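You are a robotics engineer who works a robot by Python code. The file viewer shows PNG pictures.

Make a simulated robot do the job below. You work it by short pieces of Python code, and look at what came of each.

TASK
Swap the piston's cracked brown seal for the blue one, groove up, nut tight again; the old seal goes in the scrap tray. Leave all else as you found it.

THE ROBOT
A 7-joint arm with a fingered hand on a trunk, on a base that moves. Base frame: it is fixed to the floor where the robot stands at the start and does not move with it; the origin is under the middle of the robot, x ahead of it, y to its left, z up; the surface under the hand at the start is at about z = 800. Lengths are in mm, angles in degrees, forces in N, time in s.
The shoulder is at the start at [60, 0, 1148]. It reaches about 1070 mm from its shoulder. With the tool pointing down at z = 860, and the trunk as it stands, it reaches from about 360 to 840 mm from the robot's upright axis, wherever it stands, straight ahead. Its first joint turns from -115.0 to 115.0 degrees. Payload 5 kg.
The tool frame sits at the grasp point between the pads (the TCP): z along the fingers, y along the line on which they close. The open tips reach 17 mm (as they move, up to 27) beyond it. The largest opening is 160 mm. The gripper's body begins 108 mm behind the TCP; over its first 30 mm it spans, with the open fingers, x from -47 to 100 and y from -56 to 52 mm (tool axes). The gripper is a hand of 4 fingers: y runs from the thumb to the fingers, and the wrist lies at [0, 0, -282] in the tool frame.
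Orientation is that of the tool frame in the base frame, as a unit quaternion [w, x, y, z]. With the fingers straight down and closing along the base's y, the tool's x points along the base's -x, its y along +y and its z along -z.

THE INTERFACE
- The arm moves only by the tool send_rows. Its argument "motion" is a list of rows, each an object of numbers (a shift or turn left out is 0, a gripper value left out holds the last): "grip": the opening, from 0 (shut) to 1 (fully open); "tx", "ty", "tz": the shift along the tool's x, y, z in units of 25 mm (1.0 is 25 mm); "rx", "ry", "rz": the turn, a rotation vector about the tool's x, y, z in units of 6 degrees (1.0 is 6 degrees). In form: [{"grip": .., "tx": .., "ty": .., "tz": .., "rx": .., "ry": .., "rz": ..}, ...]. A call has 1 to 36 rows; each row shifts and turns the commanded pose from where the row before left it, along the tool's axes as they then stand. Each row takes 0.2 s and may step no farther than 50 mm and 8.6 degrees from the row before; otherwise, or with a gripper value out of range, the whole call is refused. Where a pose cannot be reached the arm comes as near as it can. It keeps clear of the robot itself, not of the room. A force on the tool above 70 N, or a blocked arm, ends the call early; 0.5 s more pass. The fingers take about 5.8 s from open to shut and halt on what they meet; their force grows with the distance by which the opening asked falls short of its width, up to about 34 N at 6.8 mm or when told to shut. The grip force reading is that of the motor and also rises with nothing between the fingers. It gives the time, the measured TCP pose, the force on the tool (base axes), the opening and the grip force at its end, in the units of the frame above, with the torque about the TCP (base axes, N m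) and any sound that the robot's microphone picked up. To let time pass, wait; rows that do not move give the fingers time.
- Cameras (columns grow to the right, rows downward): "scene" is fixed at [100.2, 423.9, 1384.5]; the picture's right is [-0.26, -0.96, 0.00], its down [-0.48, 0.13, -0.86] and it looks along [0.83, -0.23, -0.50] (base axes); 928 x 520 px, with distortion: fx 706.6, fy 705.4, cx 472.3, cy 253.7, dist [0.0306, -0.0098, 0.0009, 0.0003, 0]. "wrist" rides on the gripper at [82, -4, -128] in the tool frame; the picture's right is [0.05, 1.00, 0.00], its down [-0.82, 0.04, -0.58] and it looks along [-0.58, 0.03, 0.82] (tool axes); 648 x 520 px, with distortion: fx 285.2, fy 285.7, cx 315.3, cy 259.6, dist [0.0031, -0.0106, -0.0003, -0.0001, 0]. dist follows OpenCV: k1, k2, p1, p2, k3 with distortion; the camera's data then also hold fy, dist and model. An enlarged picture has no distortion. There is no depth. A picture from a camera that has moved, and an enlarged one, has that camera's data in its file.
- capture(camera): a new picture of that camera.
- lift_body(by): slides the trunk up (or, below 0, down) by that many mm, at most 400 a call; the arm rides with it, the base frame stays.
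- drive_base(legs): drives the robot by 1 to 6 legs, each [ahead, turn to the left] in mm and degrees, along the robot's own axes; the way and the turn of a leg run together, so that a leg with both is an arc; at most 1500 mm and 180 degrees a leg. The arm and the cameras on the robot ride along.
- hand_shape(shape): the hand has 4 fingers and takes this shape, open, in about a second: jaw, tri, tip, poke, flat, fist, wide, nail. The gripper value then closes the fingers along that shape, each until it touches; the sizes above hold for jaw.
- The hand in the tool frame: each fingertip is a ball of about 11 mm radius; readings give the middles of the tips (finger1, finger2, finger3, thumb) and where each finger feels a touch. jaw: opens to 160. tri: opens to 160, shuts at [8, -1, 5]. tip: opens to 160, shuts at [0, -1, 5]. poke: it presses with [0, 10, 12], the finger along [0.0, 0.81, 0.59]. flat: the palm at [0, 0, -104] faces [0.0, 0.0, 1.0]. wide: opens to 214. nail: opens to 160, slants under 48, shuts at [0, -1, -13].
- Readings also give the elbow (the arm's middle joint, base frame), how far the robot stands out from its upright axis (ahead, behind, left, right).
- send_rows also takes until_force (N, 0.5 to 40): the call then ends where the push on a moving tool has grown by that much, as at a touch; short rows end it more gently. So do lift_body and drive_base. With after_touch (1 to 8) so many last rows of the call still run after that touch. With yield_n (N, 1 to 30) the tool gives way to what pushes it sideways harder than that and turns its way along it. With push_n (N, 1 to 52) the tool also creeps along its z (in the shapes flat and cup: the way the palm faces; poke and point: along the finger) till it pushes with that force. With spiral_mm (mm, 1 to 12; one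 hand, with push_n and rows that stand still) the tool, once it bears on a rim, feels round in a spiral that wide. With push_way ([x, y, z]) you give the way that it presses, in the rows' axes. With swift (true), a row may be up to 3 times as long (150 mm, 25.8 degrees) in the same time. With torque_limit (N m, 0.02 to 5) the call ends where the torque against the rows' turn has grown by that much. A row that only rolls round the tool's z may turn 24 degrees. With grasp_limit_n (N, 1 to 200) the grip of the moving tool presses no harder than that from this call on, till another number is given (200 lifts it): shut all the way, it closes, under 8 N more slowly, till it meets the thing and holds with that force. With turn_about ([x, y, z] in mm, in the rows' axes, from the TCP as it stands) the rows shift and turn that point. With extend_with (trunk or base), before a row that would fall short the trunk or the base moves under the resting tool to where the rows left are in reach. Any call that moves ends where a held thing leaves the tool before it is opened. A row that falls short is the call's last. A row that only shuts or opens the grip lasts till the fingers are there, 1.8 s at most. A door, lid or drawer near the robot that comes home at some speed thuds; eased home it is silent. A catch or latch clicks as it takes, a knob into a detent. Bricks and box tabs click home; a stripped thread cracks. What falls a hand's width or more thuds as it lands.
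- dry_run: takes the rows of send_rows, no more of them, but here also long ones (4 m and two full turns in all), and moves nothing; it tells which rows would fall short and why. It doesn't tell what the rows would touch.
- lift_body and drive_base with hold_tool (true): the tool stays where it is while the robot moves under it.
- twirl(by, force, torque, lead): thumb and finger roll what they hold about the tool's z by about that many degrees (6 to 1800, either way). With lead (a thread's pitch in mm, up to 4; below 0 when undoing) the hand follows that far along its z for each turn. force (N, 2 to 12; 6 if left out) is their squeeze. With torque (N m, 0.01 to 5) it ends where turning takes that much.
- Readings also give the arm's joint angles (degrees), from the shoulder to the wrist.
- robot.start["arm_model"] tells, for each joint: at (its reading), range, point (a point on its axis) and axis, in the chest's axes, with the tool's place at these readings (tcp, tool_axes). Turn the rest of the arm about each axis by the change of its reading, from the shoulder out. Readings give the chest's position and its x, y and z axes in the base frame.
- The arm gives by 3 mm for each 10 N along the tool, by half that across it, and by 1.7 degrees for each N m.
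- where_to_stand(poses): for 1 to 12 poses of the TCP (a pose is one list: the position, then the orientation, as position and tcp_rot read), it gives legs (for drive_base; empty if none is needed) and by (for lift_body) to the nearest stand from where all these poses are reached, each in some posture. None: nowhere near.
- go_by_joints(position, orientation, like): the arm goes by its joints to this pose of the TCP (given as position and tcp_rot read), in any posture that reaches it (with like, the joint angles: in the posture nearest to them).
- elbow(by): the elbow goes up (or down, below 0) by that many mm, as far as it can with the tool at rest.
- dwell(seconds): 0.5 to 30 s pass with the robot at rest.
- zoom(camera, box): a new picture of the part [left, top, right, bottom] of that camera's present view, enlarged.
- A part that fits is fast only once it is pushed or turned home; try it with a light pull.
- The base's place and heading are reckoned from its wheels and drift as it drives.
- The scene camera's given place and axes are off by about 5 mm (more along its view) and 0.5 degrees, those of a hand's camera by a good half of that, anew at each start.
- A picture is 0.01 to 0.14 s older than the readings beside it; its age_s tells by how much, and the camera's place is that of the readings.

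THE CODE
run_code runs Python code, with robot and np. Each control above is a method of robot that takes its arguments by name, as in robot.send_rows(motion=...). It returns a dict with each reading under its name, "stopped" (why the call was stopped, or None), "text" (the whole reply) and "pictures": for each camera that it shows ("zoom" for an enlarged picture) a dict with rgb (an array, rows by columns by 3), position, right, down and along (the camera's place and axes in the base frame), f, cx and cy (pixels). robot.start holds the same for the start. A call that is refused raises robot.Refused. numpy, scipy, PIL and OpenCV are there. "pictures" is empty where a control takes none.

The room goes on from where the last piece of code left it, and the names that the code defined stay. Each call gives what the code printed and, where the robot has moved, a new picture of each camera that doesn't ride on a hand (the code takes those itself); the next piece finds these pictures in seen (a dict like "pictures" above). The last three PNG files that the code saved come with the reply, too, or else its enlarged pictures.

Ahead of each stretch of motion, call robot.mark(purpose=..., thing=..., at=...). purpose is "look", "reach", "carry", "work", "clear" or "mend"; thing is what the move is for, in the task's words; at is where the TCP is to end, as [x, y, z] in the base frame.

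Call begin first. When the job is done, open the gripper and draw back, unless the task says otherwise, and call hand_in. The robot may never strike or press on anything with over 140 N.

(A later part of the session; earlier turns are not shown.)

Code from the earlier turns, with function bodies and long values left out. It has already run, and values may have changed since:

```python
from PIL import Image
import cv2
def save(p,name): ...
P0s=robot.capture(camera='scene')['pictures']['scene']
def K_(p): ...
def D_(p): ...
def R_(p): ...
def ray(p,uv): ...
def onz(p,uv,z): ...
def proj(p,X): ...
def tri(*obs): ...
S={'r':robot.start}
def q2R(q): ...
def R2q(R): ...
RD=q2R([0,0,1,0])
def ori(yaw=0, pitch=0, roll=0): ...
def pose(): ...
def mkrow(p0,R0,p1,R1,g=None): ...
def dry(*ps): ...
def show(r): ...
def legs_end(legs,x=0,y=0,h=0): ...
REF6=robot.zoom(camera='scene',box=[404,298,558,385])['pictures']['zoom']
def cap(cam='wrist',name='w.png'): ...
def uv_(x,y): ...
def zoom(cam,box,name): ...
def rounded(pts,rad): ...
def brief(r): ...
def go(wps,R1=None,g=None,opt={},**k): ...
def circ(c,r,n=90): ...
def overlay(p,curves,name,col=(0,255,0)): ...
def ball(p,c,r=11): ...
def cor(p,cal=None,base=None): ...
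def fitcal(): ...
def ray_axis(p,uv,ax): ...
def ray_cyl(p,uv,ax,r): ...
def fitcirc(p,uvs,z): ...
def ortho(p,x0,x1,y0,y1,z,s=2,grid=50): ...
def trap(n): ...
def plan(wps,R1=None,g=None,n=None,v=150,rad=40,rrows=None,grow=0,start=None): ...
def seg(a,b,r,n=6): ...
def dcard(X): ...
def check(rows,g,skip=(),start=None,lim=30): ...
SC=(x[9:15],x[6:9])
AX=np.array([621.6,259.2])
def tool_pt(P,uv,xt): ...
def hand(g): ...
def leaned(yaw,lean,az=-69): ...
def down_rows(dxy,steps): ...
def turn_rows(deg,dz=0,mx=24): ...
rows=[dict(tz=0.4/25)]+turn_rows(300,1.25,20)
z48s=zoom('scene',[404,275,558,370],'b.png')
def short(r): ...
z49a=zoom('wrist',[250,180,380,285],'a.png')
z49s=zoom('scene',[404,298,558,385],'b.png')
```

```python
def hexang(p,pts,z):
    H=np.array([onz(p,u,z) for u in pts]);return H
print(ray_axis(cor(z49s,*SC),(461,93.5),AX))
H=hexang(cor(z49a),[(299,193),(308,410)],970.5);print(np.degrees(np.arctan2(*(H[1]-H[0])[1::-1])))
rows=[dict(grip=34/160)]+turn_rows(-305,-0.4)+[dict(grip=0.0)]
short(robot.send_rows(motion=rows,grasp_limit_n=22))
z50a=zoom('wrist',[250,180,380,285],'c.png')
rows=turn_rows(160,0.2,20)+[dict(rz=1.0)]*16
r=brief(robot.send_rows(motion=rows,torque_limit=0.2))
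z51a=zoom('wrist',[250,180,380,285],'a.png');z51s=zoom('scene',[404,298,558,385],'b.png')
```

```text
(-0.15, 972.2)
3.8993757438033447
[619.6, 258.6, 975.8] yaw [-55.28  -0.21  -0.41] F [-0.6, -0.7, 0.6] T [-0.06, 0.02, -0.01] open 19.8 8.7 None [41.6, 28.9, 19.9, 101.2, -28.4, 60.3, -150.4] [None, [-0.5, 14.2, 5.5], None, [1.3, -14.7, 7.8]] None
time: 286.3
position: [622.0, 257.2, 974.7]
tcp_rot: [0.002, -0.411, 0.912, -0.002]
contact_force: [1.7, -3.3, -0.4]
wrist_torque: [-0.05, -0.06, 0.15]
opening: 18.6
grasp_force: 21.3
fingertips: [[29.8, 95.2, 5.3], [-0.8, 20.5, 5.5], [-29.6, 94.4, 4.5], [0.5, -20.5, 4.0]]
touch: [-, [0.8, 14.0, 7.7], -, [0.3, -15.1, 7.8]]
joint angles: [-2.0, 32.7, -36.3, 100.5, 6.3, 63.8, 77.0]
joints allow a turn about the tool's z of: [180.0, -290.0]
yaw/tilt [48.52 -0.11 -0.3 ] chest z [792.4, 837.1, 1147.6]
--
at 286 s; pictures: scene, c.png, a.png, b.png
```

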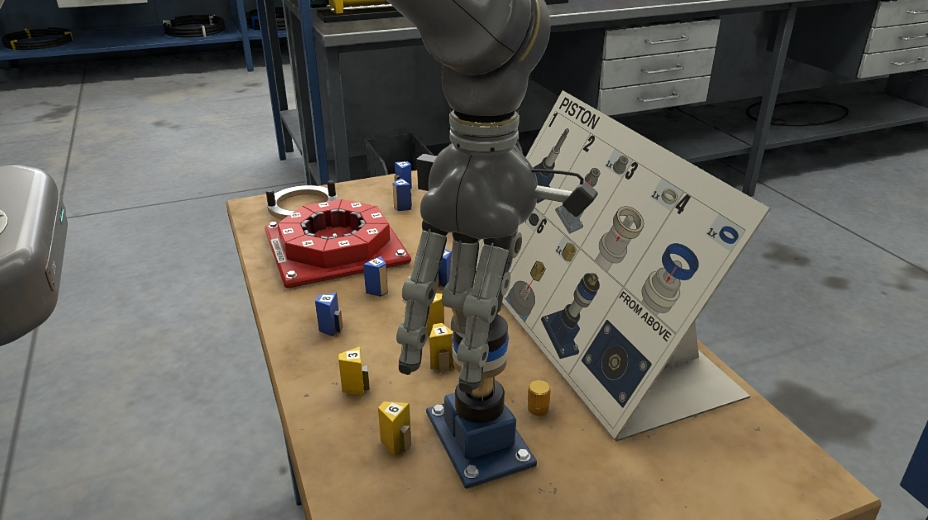

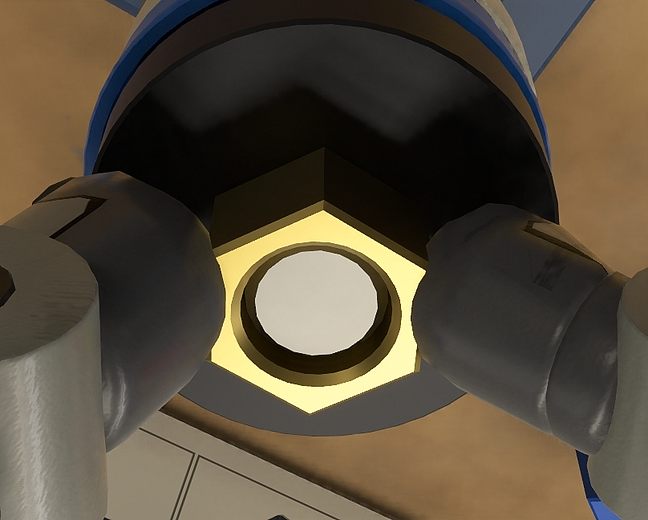

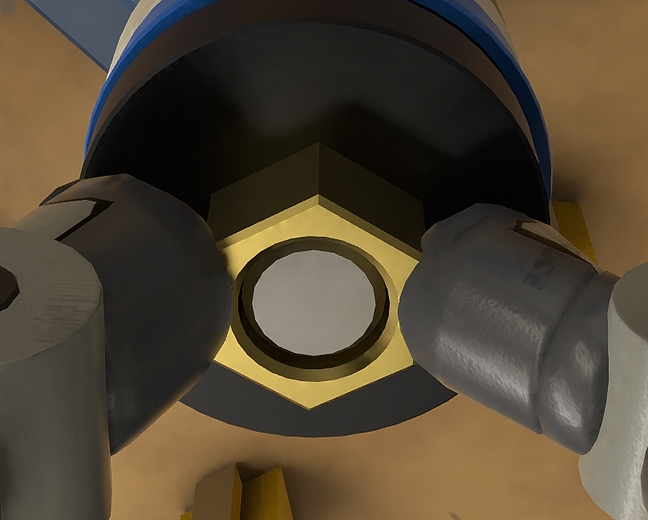

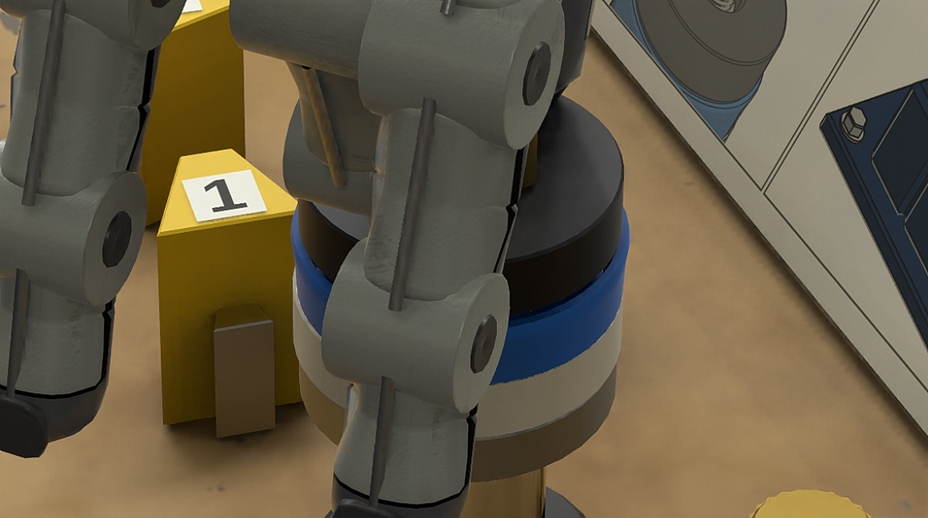

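```python
r=brief(robot.send_rows(motion=[dict(rz=.5,grip=0.0)]*8,torque_limit=0.25,grasp_limit_n=200))
z52a=zoom('wrist',[250,180,380,285],'a.png')
```

```text
time: 288.1
position: [621.7, 257.5, 974.4]
tcp_rot: [-0.001, -0.216, 0.976, -0.004]
contact_force: [-0.2, -3.8, 0.8]
wrist_torque: [-0.03, -0.01, 0.22]
opening: 18.5
grasp_force: 33.6
fingertips: [[29.7, 93.2, 4.3], [0.6, 19.6, 6.7], [-29.6, 94.4, 4.5], [0.5, -20.5, 4.0]]
touch: [-, [-0.2, 13.8, 7.6], -, [-0.4, -14.3, 7.7]]
joint angles: [-6.4, 34.5, -42.5, 100.9, 10.4, 64.7, 97.0]
joints allow a turn about the tool's z of: [160.0, -320.0]
yaw/tilt [24.96  0.21 -0.42] chest z [792.5, 837.2, 1147.6]
--
at 288 s; pictures: scene, a.png
```

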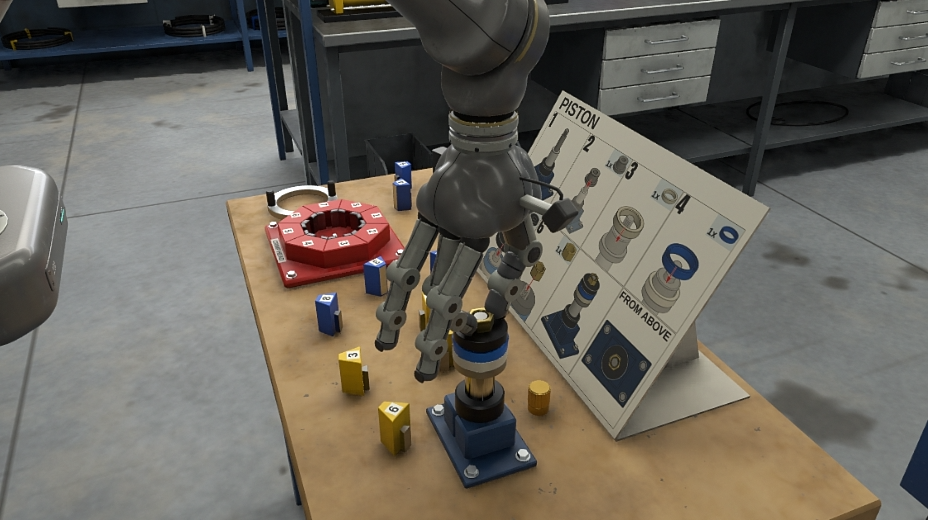

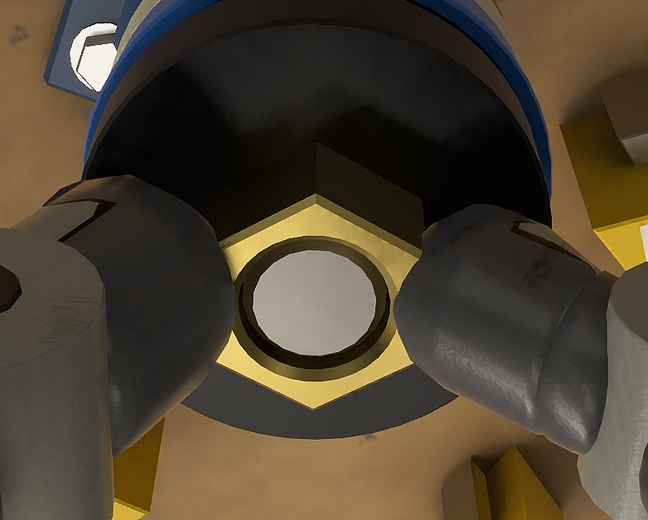

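```python
r=brief(robot.send_rows(motion=[dict(rz=.5)]*8,torque_limit=0.25))
z53a=zoom('wrist',[250,180,380,285],'a.png');z53s=zoom('scene',[404,298,558,385],'b.png')
```

```text
time: 290.4
position: [620.4, 257.0, 974.6]
tcp_rot: [0.0, -0.012, 1.0, -0.004]
contact_force: [0.9, -3.3, 0.7]
wrist_torque: [-0.03, -0.02, 0.32]
opening: 18.5
grasp_force: 33.7
fingertips: [[29.7, 93.2, 4.3], [0.6, 19.6, 6.7], [-29.6, 94.4, 4.5], [0.5, -20.5, 4.0]]
touch: [-, [-0.6, 12.8, 6.1], -, [1.0, -13.3, 6.2]]
joint angles: [-10.7, 36.9, -48.7, 101.0, 14.6, 66.7, 116.5]
joints allow a turn about the tool's z of: [130.0, -340.0]
yaw/tilt [ 1.38  0.01 -0.46] chest z [792.4, 837.2, 1147.6]
--
at 290 s; pictures: scene, a.png, b.png
```

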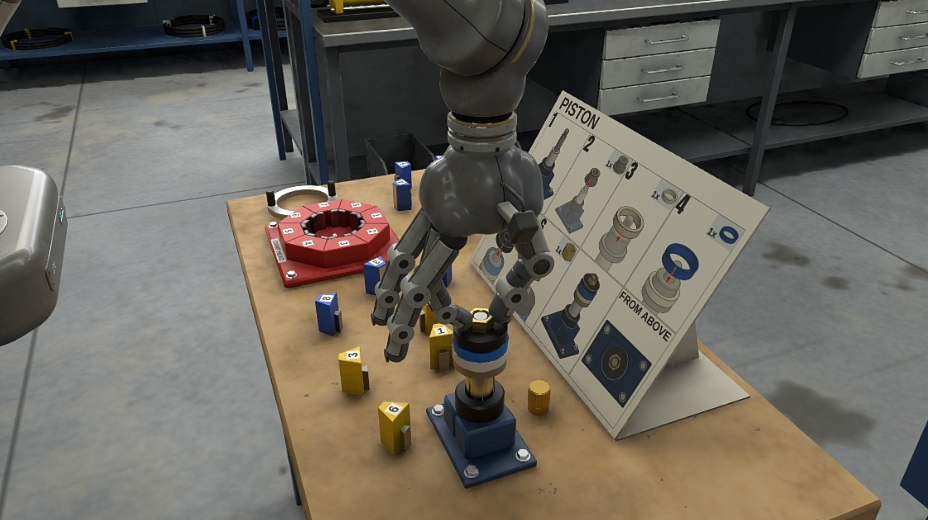

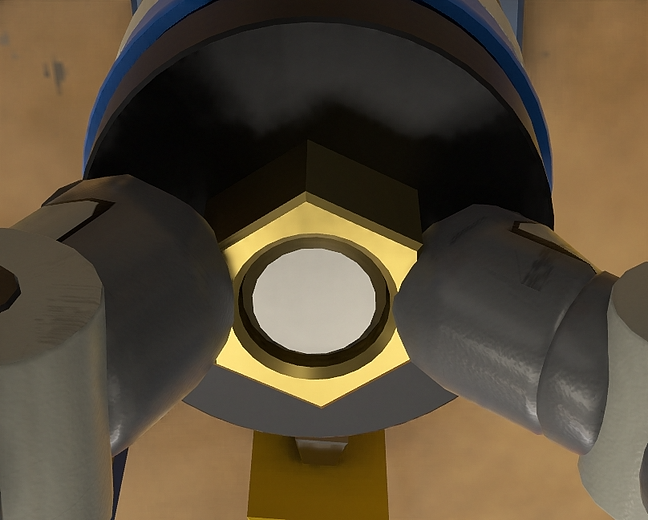

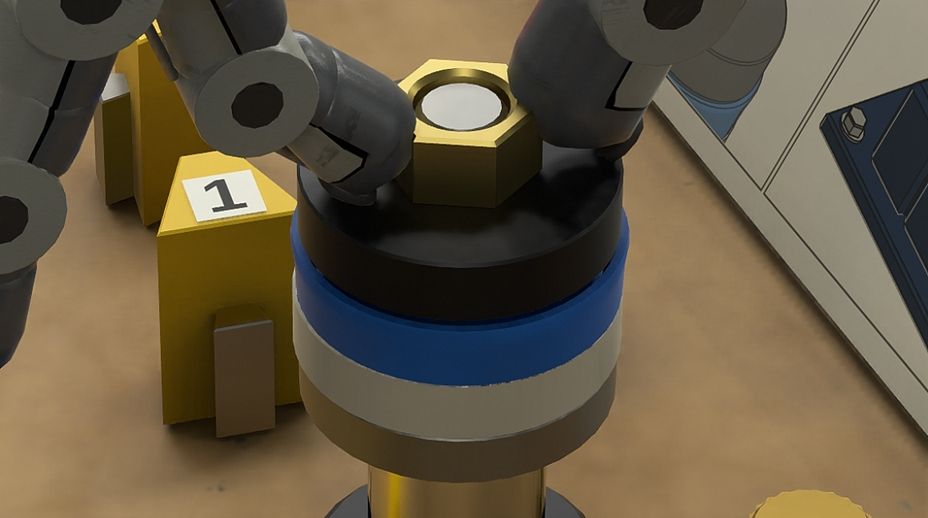

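```python
def crop(p,b,s=4): return cv2.resize(p['rgb'][b[1]:b[3],b[0]:b[2]],None,fx=s,fy=s,interpolation=cv2.INTER_CUBIC)
b=(405,45,520,220)
Image.fromarray(np.hstack([crop(q,b) for q in (REF6,z53s,z49s)])).save('a.png')
def edges(p,x0,x1,y0,y1,ch):
    g=p['rgb'][y0:y1,x0:x1,ch].astype(float).mean(1);d=np.gradient(g);out=[]
    for i in range(2,len(d)-2):
        if abs(d[i])>7 and abs(d[i])>=abs(d[i-1]) and abs(d[i])>abs(d[i+1]):
            a,b_,c=np.abs(d[i-1:i+2]);out.append((round(y0+i+.5*(a-c)/(a-2*b_+c),2),int(d[i])))
    return out
for n,q in (('orig',REF6),('now',z53s),('z49',z49s)):
    print(n,'R',[(float(a),b_) for a,b_ in edges(q,457,466,45,215,0)]);print('   B',[(float(a),b_) for a,b_ in edges(q,457,466,45,215,2)])
H=hexang(cor(z53a),[(307,191),(321,407)],969.8);print(np.degrees(np.arctan2(*(H[1]-H[0])[1::-1])))
```

```text
orig R [(59.34, 41), (66.64, -18), (74.77, -59), (80.24, -9), (82.79, 58), (130.28, 42), (137.69, -12), (143.78, -84)]
   B [(59.32, 31), (66.64, -20), (74.77, -45), (82.77, 71), (128.86, -53), (131.0, 16), (137.68, -14), (143.77, -60), (145.6, 9)]
now R [(60.5, 38), (67.56, -21), (75.86, -52), (80.4, -9), (82.84, 57), (128.98, -48), (131.22, 64), (138.66, -7), (144.77, -83), (205.3, -7)]
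   B [(60.51, 28), (67.55, -22), (75.85, -38), (82.81, 71), (129.11, -54), (130.77, 35), (138.65, -10), (144.76, -59)]
z49 R [(54.41, 38), (61.74, -20), (70.0, -85), (82.84, 38), (125.26, 16), (132.85, -18), (138.97, -81), (204.38, -7)]
   B [(54.4, 28), (61.74, -21), (70.0, -65), (82.82, 49), (125.84, -14), (132.85, -19), (138.97, -60), (200.05, 10), (204.43, -8)]
6.939753298659366
at 290 s; pictures: a.png
```

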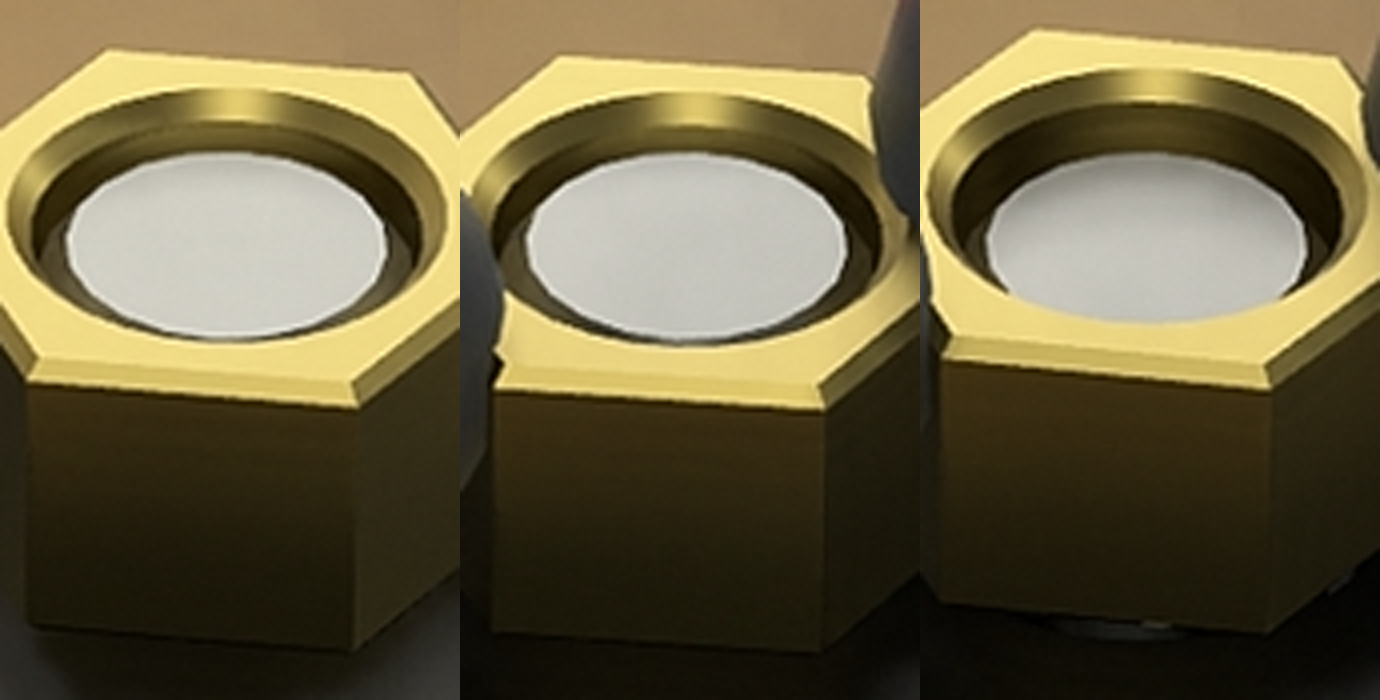

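```python
robot.mark(purpose='clear',thing='nut',at=[640,340,1120])
brief(robot.send_rows(motion=[dict(grip=40/160)]))
p,R=pose()
rows=plan([[p[0],p[1],1040],[640,340,1120]],R,g=90,n=10,rad=35,grow=1);check(rows,60);print(robot.dry_run(motion=rows)['text'])
brief(robot.send_rows(motion=rows))
WF=cap(name='c.png');zF1=zoom('scene',[404,298,558,385],'a.png')
Ps=robot.capture(camera='scene')['pictures']['scene']
d=np.abs(cv2.GaussianBlur(Ps['rgb'],(3,3),0).astype(int)-cv2.GaussianBlur(P0s['rgb'],(3,3),0).astype(int)).max(2)
Image.fromarray(np.clip(d*4,0,255).astype(np.uint8)).save('b.png')
print([(float(a),b_) for a,b_ in edges(zF1,457,466,45,215,0)])
```

```text
time: 291.7
position: [622.0, 259.1, 974.9]
tcp_rot: [-0.001, -0.006, 1.0, -0.002]
contact_force: [-0.8, -0.4, -0.7]
mean force: [0.43, -1.11, 0.35]
wrist_torque: [-0.02, 0.02, -0.01]
opening: 41.7
grasp_force: 0.1
fingertips: [[30.3, 121.9, -13.1], [-0.5, 31.5, 6.0], [-29.2, 123.4, -14.9], [-0.3, -34.2, 3.6]]
joint angles: [-10.9, 37.0, -49.0, 101.1, 14.5, 66.8, 117.1]
joints allow a turn about the tool's z of: [130.0, -340.0]
yaw/tilt [ 0.69  0.12 -0.23] chest z [792.5, 837.5, 1147.5]
--
clear {('thumb', 'piston'): (10.3, 0), ('thumb', 'stud'): (20.9, 0), ('finger', 'piston'): (8.6, 0), ('finger', 'stud'): (19.3, 0)} max turn 0.0 max step 22.1
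every row is in reach
fingertips at the last pose, as now bent (base frame): [[607.0, 462.0, 1133.0], [639.0, 372.0, 1114.0], [667.0, 465.0, 1134.0], [639.0, 307.0, 1116.0]]
time: 294.2
position: [639.6, 339.9, 1119.3]
tcp_rot: [-0.001, -0.007, 1.0, -0.003]
contact_force: [-0.1, -0.5, 0.3]
wrist_torque: [0.04, -0.01, 0.01]
opening: 89.4
grasp_force: 0.0
fingertips: [[30.6, 124.1, -15.0], [-0.2, 55.2, 6.0], [-29.9, 124.2, -15.4], [-0.7, -56.9, 3.6]]
joint angles: [-25.9, 13.1, -59.9, 106.8, -9.9, 78.7, 125.6]
joints allow a turn about the tool's z of: [140.0, -300.0]
yaw/tilt [ 0.8   0.12 -0.34] chest z [790.6, 838.1, 1146.8]
--
[(60.08, 44), (66.98, -20), (75.42, -51), (80.37, -9), (82.83, 60), (129.04, -57), (130.95, 70), (137.94, -9), (144.13, -94), (204.85, -9)]
at 294 s; pictures: scene, c.png, a.png, b.png
```

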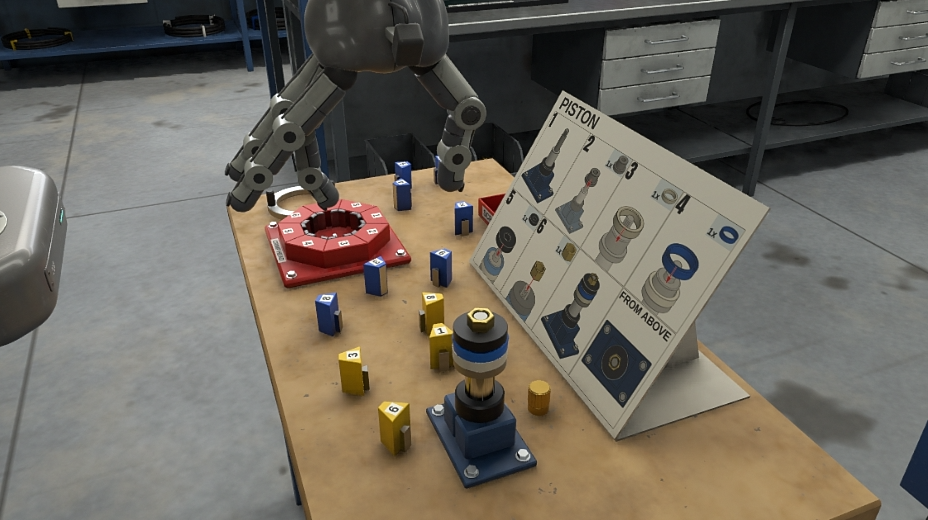

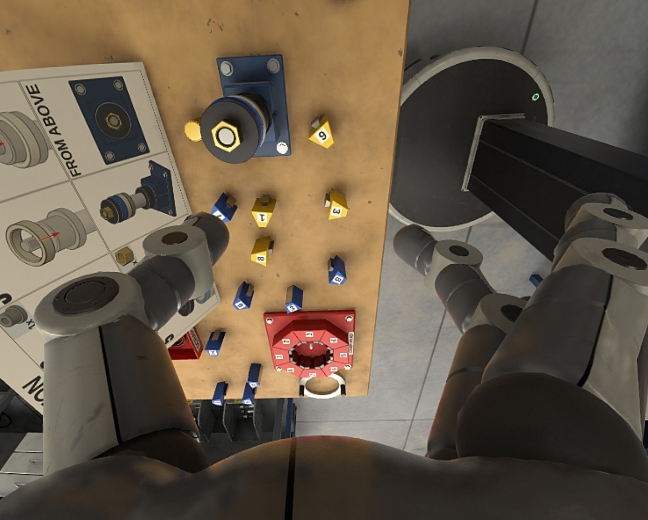

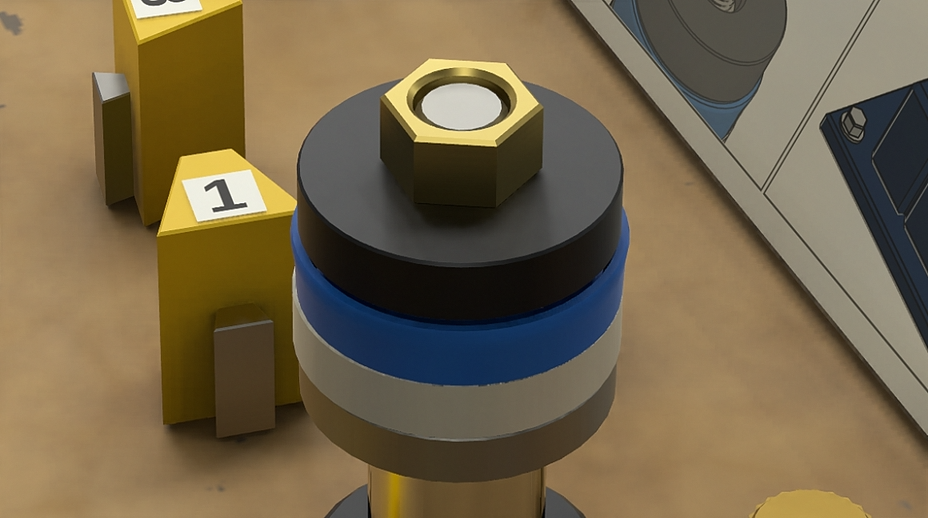

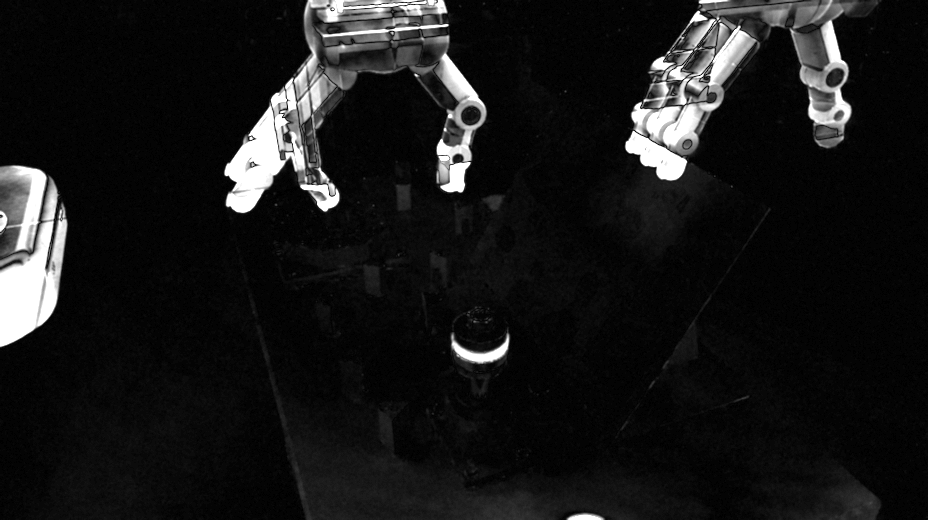

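Request:
hand_in()

```text
Handed in.
```

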